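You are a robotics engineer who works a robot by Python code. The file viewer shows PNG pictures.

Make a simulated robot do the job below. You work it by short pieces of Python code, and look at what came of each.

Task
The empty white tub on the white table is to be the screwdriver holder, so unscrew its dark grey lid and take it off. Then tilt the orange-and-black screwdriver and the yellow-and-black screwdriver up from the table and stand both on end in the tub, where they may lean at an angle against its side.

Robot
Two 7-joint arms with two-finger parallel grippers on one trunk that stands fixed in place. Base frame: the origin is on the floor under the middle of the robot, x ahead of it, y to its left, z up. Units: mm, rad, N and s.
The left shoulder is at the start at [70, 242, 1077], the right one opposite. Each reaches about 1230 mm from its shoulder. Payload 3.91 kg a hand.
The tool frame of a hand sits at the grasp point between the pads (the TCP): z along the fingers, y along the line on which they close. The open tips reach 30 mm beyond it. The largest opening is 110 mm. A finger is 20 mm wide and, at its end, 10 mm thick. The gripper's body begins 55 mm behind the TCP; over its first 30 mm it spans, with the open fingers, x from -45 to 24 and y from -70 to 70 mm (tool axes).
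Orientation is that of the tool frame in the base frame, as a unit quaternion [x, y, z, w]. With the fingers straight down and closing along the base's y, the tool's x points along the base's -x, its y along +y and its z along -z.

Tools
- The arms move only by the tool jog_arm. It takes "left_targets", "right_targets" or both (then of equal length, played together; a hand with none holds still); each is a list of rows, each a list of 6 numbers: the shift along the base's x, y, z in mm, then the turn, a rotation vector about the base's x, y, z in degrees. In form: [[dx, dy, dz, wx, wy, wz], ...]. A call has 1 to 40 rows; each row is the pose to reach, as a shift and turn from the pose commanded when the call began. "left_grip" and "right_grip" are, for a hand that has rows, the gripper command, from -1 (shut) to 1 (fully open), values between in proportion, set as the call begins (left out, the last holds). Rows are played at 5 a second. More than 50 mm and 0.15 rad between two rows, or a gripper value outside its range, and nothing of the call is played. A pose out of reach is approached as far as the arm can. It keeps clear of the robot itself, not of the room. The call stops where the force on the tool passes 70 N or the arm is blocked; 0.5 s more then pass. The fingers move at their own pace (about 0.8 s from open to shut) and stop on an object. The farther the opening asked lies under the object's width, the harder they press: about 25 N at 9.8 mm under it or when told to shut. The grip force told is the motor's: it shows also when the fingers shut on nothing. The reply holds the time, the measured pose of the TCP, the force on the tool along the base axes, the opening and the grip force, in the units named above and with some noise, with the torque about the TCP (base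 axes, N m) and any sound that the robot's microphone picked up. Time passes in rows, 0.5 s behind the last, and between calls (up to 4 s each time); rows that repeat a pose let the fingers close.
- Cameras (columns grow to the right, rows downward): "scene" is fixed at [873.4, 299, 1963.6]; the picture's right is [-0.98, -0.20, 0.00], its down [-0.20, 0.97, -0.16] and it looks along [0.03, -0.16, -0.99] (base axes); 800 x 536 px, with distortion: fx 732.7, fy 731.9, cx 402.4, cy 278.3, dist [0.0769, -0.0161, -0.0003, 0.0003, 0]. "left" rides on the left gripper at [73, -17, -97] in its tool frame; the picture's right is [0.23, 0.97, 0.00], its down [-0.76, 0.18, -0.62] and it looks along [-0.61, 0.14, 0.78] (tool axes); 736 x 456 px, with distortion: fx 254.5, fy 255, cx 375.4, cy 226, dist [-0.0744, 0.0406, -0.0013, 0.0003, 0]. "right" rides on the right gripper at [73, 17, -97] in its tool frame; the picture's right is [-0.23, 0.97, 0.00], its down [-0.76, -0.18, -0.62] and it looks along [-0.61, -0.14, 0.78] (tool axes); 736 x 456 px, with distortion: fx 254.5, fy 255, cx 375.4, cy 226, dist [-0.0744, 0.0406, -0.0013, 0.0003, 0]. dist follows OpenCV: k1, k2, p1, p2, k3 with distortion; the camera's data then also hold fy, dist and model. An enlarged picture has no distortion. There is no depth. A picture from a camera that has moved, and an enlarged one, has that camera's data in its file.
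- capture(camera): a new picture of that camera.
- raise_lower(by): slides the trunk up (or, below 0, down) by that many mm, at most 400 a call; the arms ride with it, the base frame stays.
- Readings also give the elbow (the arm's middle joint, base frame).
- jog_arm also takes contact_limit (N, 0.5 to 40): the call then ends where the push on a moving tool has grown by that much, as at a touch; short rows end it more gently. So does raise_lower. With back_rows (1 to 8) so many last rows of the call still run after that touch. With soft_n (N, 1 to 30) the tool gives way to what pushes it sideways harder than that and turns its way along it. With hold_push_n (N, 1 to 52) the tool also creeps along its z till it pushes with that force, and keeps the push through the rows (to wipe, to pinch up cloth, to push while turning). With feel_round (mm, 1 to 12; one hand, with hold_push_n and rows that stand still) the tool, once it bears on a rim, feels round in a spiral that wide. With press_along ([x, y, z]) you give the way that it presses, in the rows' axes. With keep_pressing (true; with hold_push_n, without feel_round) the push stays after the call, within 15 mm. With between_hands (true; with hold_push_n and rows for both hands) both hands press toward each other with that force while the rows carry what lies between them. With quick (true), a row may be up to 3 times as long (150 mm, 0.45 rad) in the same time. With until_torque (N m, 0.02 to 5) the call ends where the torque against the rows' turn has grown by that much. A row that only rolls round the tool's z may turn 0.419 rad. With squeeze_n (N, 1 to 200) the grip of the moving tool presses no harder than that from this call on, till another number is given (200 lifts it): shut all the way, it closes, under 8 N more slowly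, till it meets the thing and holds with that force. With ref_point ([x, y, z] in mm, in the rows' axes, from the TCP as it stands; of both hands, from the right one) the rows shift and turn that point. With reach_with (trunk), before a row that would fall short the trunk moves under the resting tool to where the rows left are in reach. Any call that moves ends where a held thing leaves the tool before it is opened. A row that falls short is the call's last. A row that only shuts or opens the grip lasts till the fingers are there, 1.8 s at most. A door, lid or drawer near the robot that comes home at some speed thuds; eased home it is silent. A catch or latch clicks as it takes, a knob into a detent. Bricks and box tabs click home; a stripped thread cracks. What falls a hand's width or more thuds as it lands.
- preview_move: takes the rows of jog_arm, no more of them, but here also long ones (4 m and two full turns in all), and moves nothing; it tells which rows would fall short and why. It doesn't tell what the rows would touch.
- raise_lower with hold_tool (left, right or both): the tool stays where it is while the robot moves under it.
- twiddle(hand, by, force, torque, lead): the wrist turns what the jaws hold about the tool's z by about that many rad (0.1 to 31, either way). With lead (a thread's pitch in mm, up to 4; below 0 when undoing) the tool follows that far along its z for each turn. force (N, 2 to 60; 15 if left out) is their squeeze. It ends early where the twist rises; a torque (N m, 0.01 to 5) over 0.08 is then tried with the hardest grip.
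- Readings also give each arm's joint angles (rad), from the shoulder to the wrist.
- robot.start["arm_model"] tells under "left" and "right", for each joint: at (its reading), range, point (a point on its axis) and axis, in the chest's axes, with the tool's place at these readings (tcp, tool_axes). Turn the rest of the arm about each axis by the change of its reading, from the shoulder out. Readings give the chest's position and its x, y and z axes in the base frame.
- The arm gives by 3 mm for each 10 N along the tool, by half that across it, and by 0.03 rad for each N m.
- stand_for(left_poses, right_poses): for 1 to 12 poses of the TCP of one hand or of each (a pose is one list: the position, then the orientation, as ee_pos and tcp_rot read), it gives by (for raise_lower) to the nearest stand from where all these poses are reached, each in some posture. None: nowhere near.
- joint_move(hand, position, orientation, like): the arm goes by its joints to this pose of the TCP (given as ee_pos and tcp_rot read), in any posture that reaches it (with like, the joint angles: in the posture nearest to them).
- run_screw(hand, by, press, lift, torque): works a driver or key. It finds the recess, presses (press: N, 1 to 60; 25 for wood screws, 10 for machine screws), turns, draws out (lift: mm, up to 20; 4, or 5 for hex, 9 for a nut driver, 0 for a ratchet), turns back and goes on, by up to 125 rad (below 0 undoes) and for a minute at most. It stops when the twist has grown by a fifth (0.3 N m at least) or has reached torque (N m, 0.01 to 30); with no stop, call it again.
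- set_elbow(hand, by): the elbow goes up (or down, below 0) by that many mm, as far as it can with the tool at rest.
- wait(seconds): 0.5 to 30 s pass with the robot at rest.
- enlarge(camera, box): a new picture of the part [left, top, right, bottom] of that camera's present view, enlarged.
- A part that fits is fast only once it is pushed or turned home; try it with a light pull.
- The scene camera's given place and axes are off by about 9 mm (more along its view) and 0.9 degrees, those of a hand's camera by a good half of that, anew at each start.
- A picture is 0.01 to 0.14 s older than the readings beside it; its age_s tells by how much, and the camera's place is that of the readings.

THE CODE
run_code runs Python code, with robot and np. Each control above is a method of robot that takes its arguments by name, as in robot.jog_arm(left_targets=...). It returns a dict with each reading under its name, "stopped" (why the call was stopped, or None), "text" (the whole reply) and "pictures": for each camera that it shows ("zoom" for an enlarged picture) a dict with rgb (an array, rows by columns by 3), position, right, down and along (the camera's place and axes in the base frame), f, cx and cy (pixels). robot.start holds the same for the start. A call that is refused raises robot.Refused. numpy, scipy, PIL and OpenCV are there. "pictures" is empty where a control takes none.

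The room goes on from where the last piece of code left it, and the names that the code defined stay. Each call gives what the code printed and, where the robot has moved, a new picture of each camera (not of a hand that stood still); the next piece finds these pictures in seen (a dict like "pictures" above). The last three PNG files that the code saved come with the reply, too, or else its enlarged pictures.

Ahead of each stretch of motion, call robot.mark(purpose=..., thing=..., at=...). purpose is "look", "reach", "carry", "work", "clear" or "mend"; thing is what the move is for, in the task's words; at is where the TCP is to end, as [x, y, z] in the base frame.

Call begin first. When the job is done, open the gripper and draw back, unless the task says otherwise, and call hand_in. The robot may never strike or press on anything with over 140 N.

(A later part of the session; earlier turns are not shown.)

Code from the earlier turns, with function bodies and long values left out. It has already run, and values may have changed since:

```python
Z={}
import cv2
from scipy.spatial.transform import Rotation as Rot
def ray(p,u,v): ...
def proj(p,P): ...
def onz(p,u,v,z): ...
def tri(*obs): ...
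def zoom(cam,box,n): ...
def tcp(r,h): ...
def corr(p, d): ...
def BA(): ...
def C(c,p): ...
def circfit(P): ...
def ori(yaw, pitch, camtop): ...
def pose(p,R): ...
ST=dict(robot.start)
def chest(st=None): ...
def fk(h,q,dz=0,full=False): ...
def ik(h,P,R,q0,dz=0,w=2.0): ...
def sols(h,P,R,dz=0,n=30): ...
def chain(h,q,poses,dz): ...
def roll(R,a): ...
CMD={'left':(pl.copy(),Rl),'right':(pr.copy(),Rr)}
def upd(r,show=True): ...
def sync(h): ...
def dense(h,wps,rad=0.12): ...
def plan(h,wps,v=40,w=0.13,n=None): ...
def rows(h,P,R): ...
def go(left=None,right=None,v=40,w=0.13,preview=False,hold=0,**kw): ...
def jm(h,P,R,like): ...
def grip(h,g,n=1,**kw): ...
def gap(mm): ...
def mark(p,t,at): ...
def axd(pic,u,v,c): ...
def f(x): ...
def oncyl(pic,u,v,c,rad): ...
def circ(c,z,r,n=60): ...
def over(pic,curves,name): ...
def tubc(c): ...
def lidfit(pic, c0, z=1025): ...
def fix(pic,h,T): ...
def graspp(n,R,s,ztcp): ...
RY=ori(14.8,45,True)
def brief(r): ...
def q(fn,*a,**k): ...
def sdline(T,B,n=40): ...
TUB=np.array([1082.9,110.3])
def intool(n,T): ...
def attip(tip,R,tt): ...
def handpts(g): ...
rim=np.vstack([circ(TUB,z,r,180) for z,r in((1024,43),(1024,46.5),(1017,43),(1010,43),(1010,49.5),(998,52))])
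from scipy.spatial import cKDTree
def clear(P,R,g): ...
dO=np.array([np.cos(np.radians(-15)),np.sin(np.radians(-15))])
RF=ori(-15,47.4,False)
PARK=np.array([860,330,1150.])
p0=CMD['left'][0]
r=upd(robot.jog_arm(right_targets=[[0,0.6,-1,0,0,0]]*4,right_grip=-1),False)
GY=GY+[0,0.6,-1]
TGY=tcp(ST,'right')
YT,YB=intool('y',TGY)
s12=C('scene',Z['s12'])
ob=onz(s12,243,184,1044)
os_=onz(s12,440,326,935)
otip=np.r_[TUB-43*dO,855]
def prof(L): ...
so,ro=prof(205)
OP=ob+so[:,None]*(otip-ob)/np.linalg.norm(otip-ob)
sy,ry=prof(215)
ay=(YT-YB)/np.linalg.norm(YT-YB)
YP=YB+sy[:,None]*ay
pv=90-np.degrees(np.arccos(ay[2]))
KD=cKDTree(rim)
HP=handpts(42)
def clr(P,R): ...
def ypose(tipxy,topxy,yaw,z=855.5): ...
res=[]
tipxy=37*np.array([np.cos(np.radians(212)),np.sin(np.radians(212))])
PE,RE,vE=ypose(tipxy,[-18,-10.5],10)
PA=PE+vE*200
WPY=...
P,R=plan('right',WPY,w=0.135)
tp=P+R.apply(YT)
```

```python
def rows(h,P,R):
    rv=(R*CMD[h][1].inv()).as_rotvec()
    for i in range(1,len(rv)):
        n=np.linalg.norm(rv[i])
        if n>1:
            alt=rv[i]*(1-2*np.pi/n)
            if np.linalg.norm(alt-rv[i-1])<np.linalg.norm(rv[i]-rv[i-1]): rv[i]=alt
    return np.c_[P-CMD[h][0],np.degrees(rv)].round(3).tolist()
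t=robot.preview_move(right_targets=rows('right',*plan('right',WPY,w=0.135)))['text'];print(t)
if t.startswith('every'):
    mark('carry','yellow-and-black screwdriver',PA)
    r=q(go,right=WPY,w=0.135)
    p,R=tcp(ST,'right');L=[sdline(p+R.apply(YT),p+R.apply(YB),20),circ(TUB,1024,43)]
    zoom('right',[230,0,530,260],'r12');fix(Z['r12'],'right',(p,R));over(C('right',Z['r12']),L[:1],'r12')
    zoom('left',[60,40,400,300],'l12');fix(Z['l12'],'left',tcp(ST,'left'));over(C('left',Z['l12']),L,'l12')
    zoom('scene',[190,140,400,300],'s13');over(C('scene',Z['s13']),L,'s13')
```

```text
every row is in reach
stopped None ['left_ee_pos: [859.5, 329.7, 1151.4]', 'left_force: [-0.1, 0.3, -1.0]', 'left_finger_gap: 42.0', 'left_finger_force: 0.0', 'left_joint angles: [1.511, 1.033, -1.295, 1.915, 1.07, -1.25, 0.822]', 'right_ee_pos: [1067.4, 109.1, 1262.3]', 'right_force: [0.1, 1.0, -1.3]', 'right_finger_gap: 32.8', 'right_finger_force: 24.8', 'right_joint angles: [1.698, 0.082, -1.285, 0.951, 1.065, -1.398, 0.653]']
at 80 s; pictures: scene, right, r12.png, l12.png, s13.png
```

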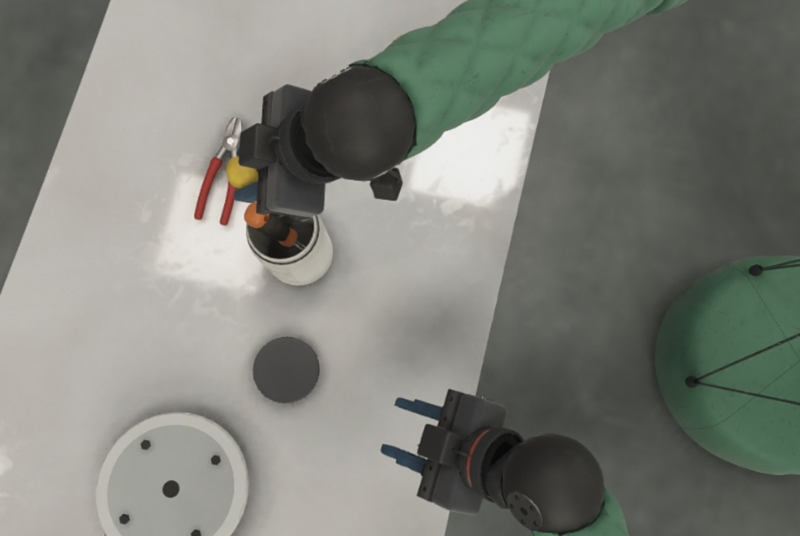

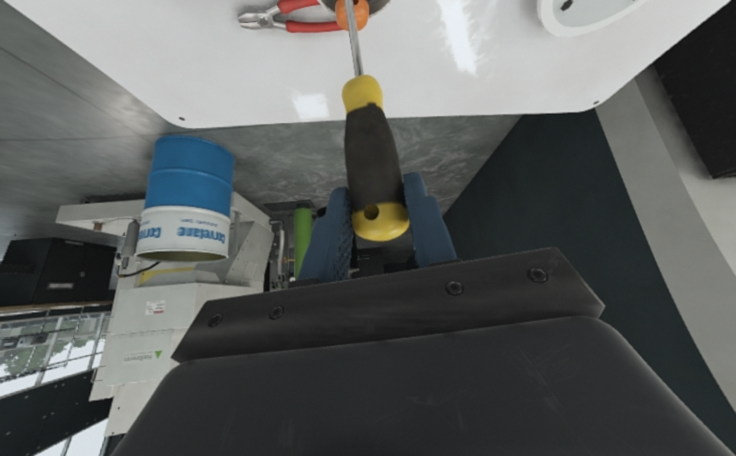

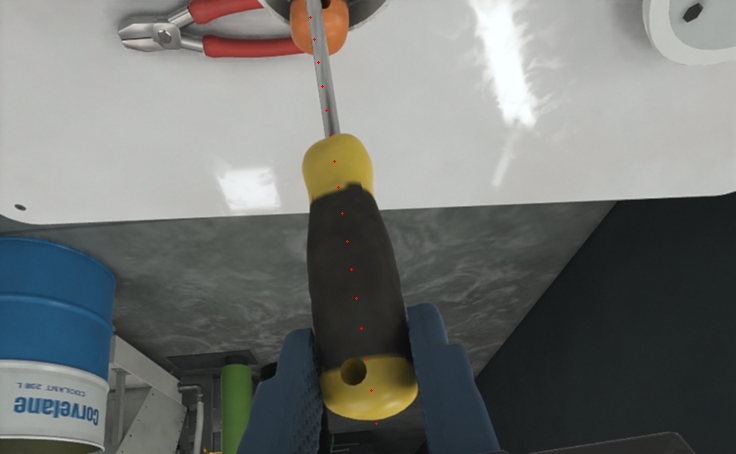

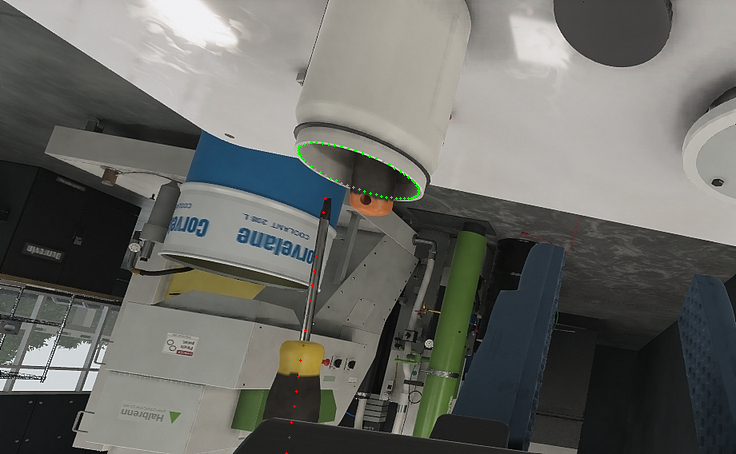

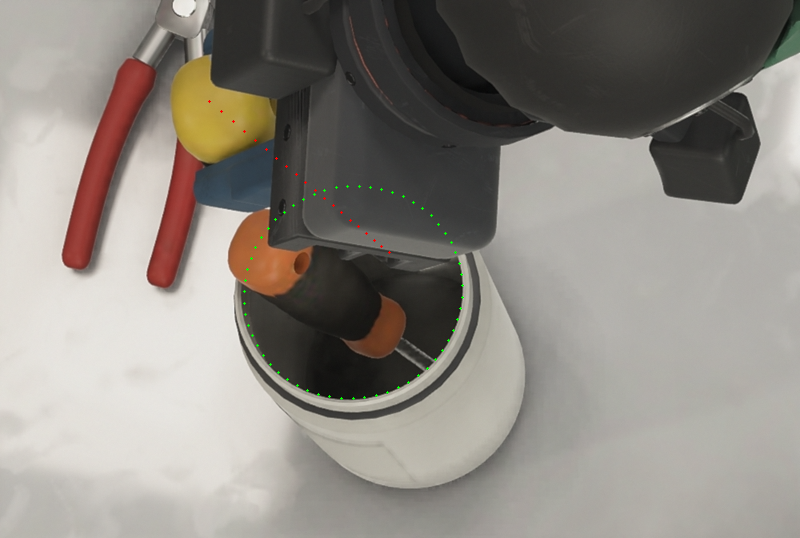

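```python
mark('carry','yellow-and-black screwdriver',PE)
r=q(go,right=[(PE+vE*35,RE)],v=22)
if not r['stopped']: r=q(go,right=[(PE-vE*4,RE)],v=3.5,contact_limit=2.5)
p,R=tcp(ST,'right');print('tip',p+R.apply(YT))
zoom('left',[130,0,370,220],'l13');zoom('scene',[200,160,390,300],'s14');
```

```text
stopped None ['left_ee_pos: [859.9, 330.0, 1151.4]', 'left_force: [-0.1, -0.3, -0.1]', 'left_finger_gap: 42.0', 'left_finger_force: 0.1', 'left_joint angles: [1.531, 1.035, -1.312, 1.913, 1.079, -1.244, 0.824]', 'right_ee_pos: [1054.8, 99.1, 1098.2]', 'right_force: [0.3, -0.1, -0.4]', 'right_finger_gap: 32.8', 'right_finger_force: 25.0', 'right_joint angles: [1.541, 0.166, -1.368, 1.122, 0.981, -1.292, 0.782]']
stopped stopped in row 13 (right hand): the force on the tool changed by as much as was asked; the commanded pose now lies on the row's line, as far along as the tool got ['left_ee_pos: [861.0, 330.4, 1151.3]', 'left_force: [0.0, -0.5, -0.7]', 'left_finger_gap: 42.0', 'left_finger_force: 0.2', 'left_joint angles: [1.529, 1.035, -1.312, 1.911, 1.079, -1.244, 0.824]', 'right_ee_pos: [1051.6, 97.9, 1062.2]', 'right_force: [0.9, 1.0, 1.5]', 'right_finger_gap: 32.8', 'right_finger_force: 24.5', 'right_joint angles: [1.501, 0.178, -1.374, 1.145, 0.948, -1.269, 0.803]']
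tip [1050.207   89.334  855.182]
at 86 s; pictures: scene, right, l13.png, s14.png
```

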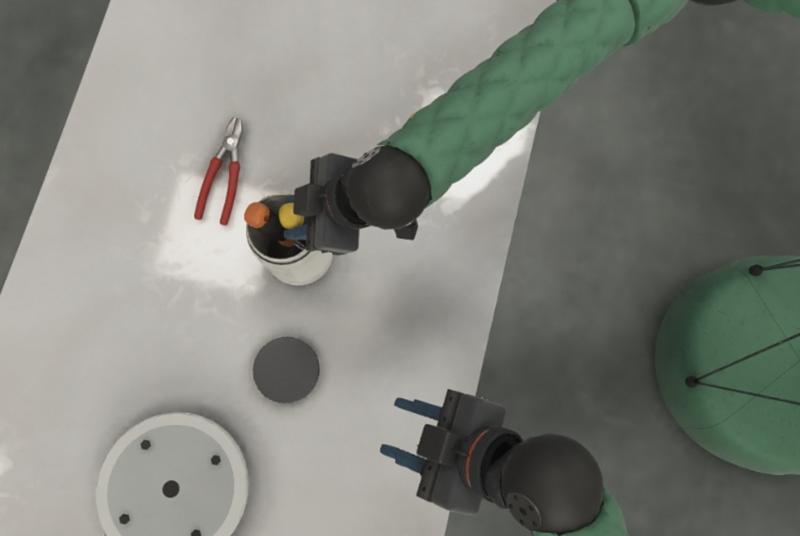

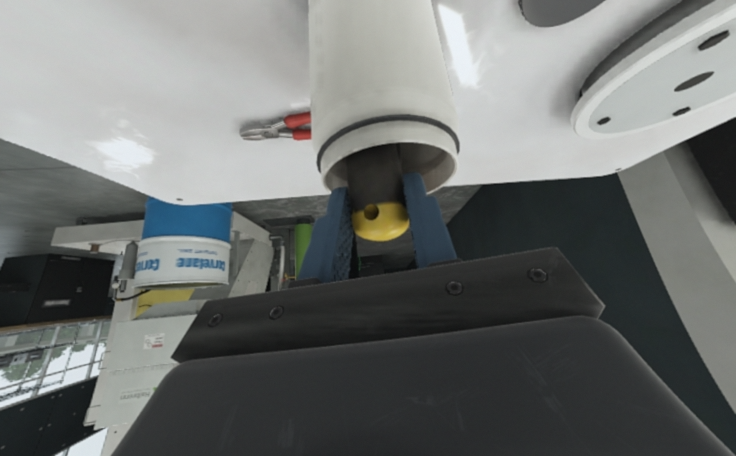

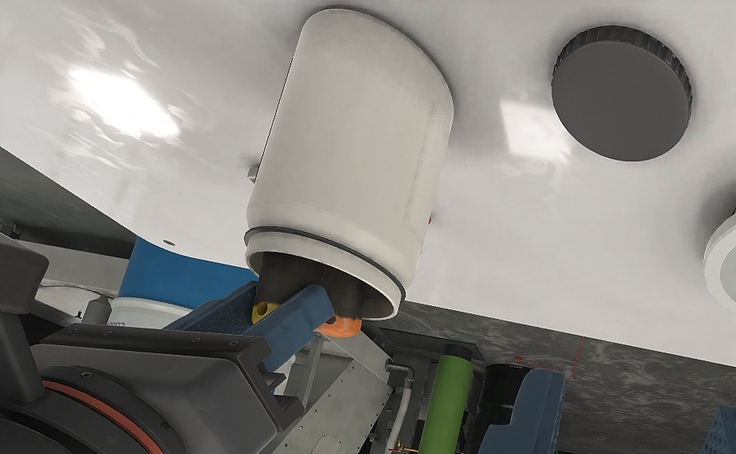

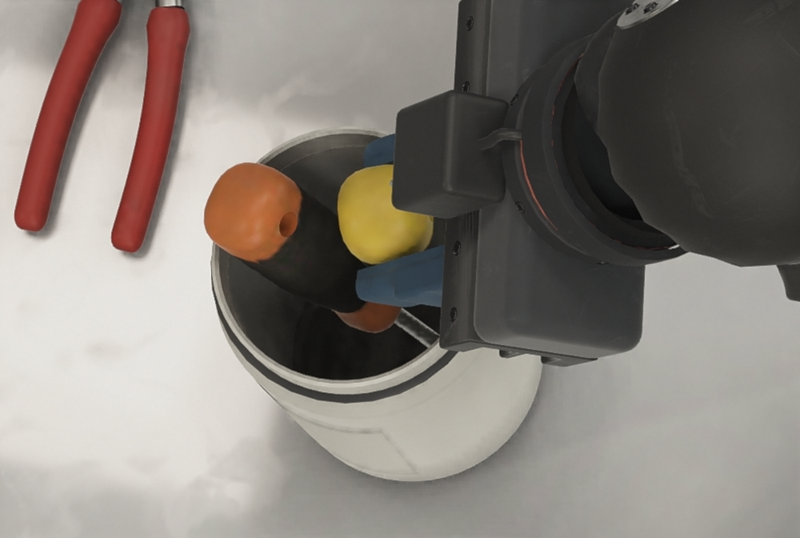

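```python
PK=np.array([900,10,1190.])
mark('clear','yellow-and-black screwdriver',PK)
r=q(grip,'right',gap(48))
p0=CMD['right'][0]
r=go(right=[(p0-RE.apply([0,0,45]),RE),(p0-RE.apply([0,0,90]),RE),(PK,RE)],v=30)
zoom('scene',[215,170,365,295],'s15');zoom('left',[130,0,370,220],'l14');zoom('right',[300,0,600,200],'r14');
```

```text
stopped None ['left_ee_pos: [860.8, 330.4, 1151.6]', 'left_force: [0.2, 0.7, 0.2]', 'left_mean force: [-0.07, 0.0, -0.39]', 'left_finger_gap: 42.0', 'left_finger_force: 0.0', 'left_joint angles: [1.529, 1.035, -1.312, 1.911, 1.079, -1.244, 0.824]', 'right_ee_pos: [1052.1, 97.9, 1062.3]', 'right_force: [-0.8, -0.5, 0.6]', 'right_mean force: [0.12, -0.27, 0.19]', 'right_finger_gap: 47.4', 'right_finger_force: 0.0', 'right_joint angles: [1.501, 0.176, -1.374, 1.141, 0.948, -1.269, 0.801]']
clock: 88.8
left_ee_pos: [860.8, 330.3, 1151.6]
left_tcp_rot: [0.04, 0.929, -0.018, 0.368]
left_force: [0.6, -0.3, 0.4]
left_torque: [0.0, 0.04, 0.01]
left_finger_gap: 42.0
left_finger_force: 0.1
left_joint angles: [1.525, 1.037, -1.312, 1.909, 1.077, -1.239, 0.822]
left_elbow: [376.6, 688.9, 1188.9]
right_ee_pos: [900.5, 9.3, 1190.3]
right_tcp_rot: [-0.086, 0.945, 0.009, 0.316]
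right_force: [-0.6, 0.0, -0.7]
right_torque: [0.01, 0.01, 0.0]
right_finger_gap: 47.4
right_finger_force: 0.0
right_joint angles: [1.581, 0.443, -1.29, 1.655, 1.031, -1.529, 0.963]
right_elbow: [573.5, -445.1, 1207.8]
right joints allow a turn about the tool's z of: [2.967, -4.014]
trunk travel left (down, up): [-638.0, 302.0]
chest position: [12.0, 1.8, 1194.2]
chest axes: [[0.9999, 0.0002, -0.0103], [-0.0002, 1.0, -0.0021], [0.0103, 0.0021, 0.9999]] 
STOPPED: None
right off goal [ 0.5 -0.7  0.3] [ 0.11 -0.04 -0.41]
at 89 s; pictures: scene, right, s15.png, l14.png, r14.png
```

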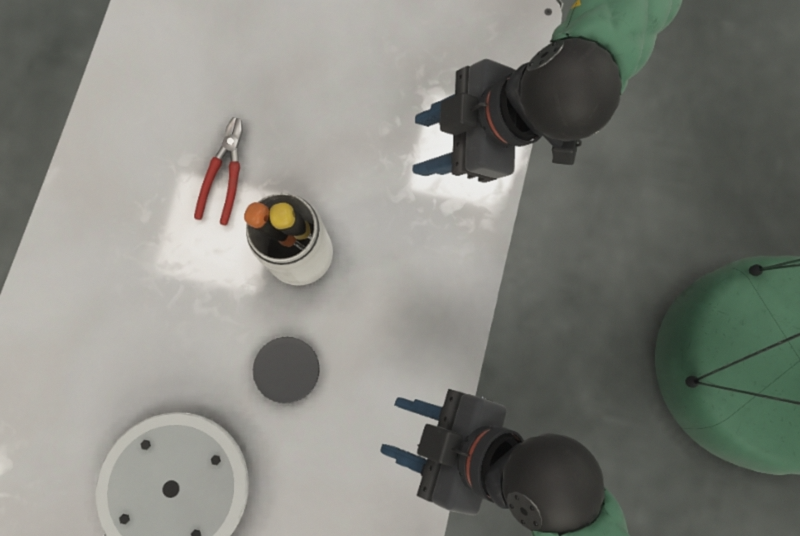

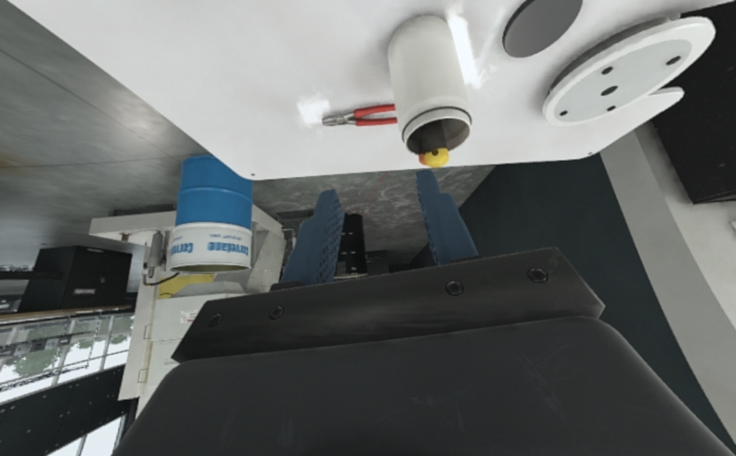

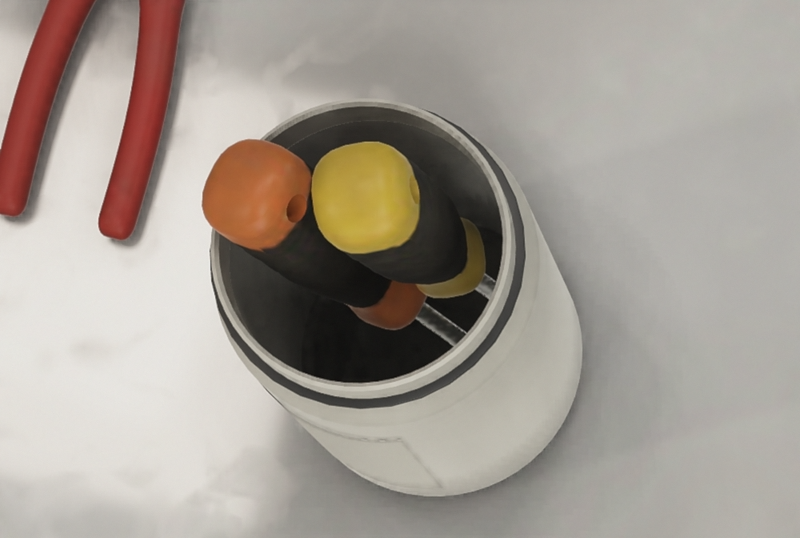

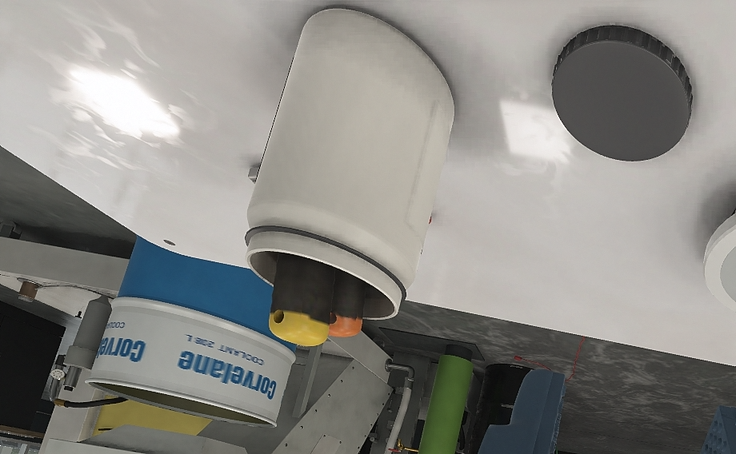

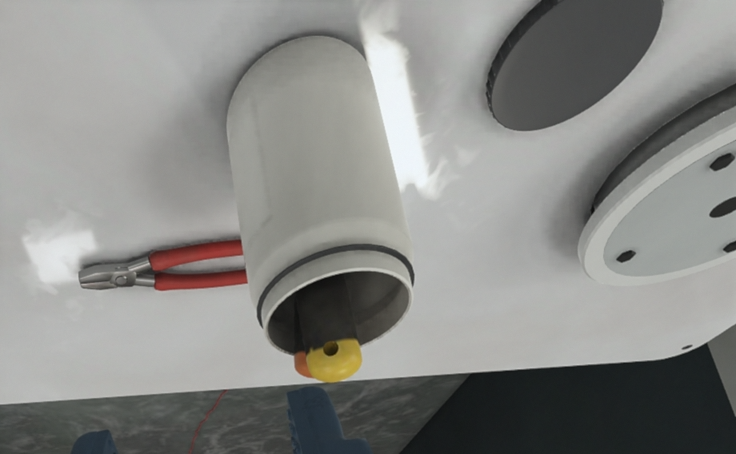

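```python
mark('clear','white tub',PK)
r=upd(robot.jog_arm(left_targets=[[0]*6],right_targets=[[0]*6],left_grip=1,right_grip=1),False);brief(r)
zoom('scene',[215,170,365,295],'s16')
print('picture change',np.abs(cv2.blur(Z['s16']['rgb'],(5,5)).astype(float)-cv2.blur(Z['s15']['rgb'],(5,5))).max(),'tub moved',np.linalg.norm(TUB-[1127,101.5]))
fix(Z['l14'],'left',tcp(ST,'left'));fix(Z['r14'],'right',tcp(ST,'right'))
print('yellow hole',tri((C('scene',Z['s15']),414,190),(C('left',Z['l14']),278,317),(C('right',Z['r14']),331,349)))
```

```text
stopped None ['left_ee_pos: [860.9, 330.4, 1151.4]', 'left_force: [0.6, -1.0, 0.3]', 'left_mean force: [0.09, -0.01, 0.12]', 'left_finger_gap: 109.9', 'left_finger_force: 0.0', 'left_joint angles: [1.525, 1.037, -1.312, 1.909, 1.08, -1.239, 0.822]', 'right_ee_pos: [900.4, 9.2, 1190.3]', 'right_force: [0.2, 0.0, 0.5]', 'right_mean force: [-0.04, -0.09, -0.27]', 'right_finger_gap: 109.6', 'right_finger_force: 0.0', 'right_joint angles: [1.581, 0.443, -1.29, 1.655, 1.033, -1.532, 0.962]']
picture change 4.0 tub moved 44.96943406359471
yellow hole (array([1065.4,   97.3, 1056.3]), [0.8, 1.7, 1.3])
at 90 s; pictures: scene, right, left, s16.png
```

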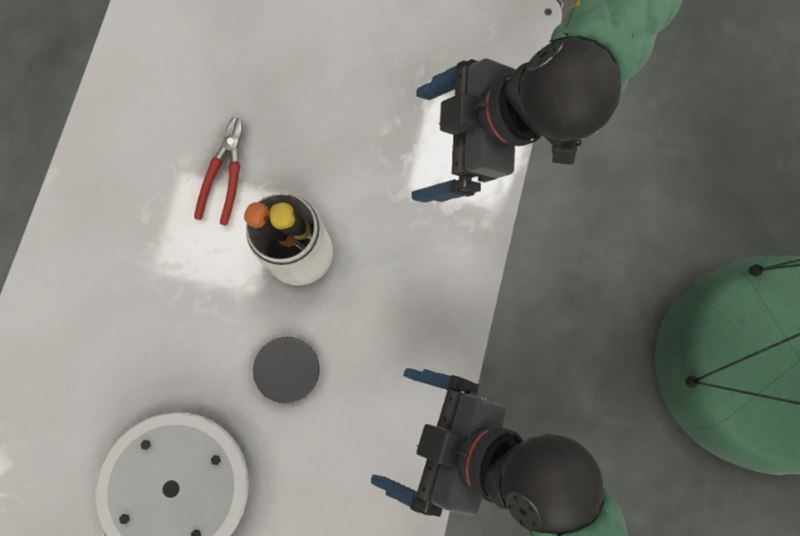

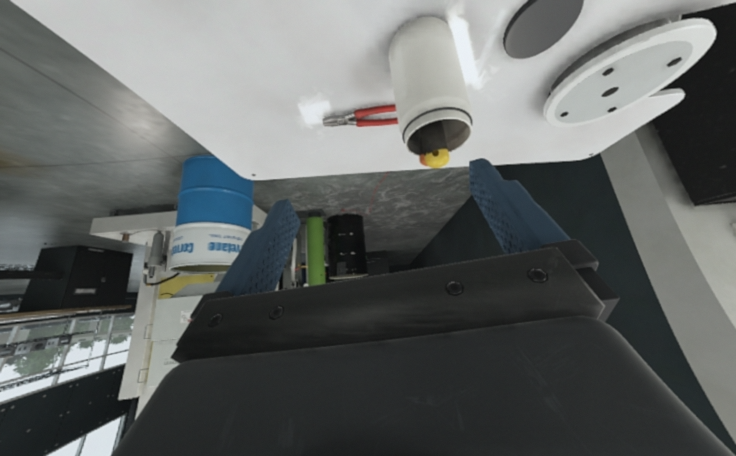

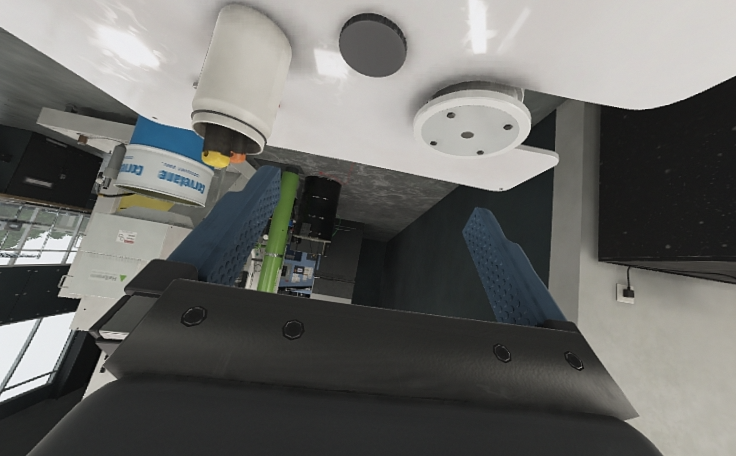

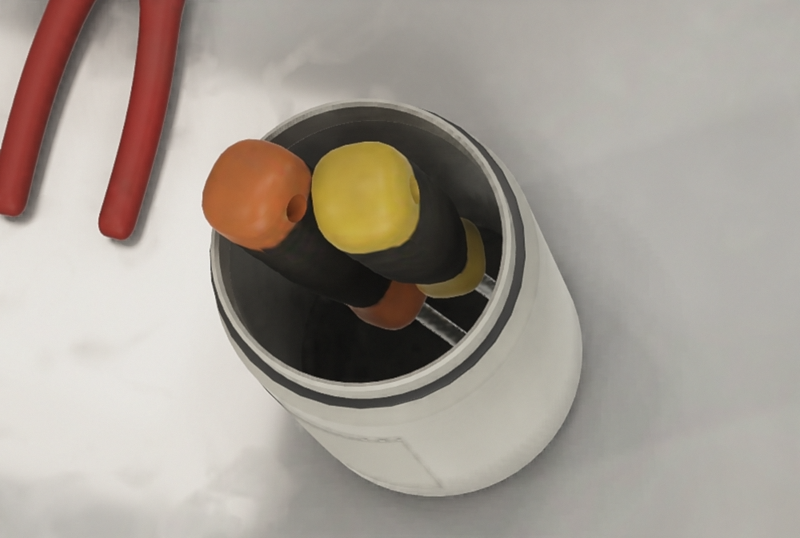

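Request:
hand_in()

```text
Handed in.
```

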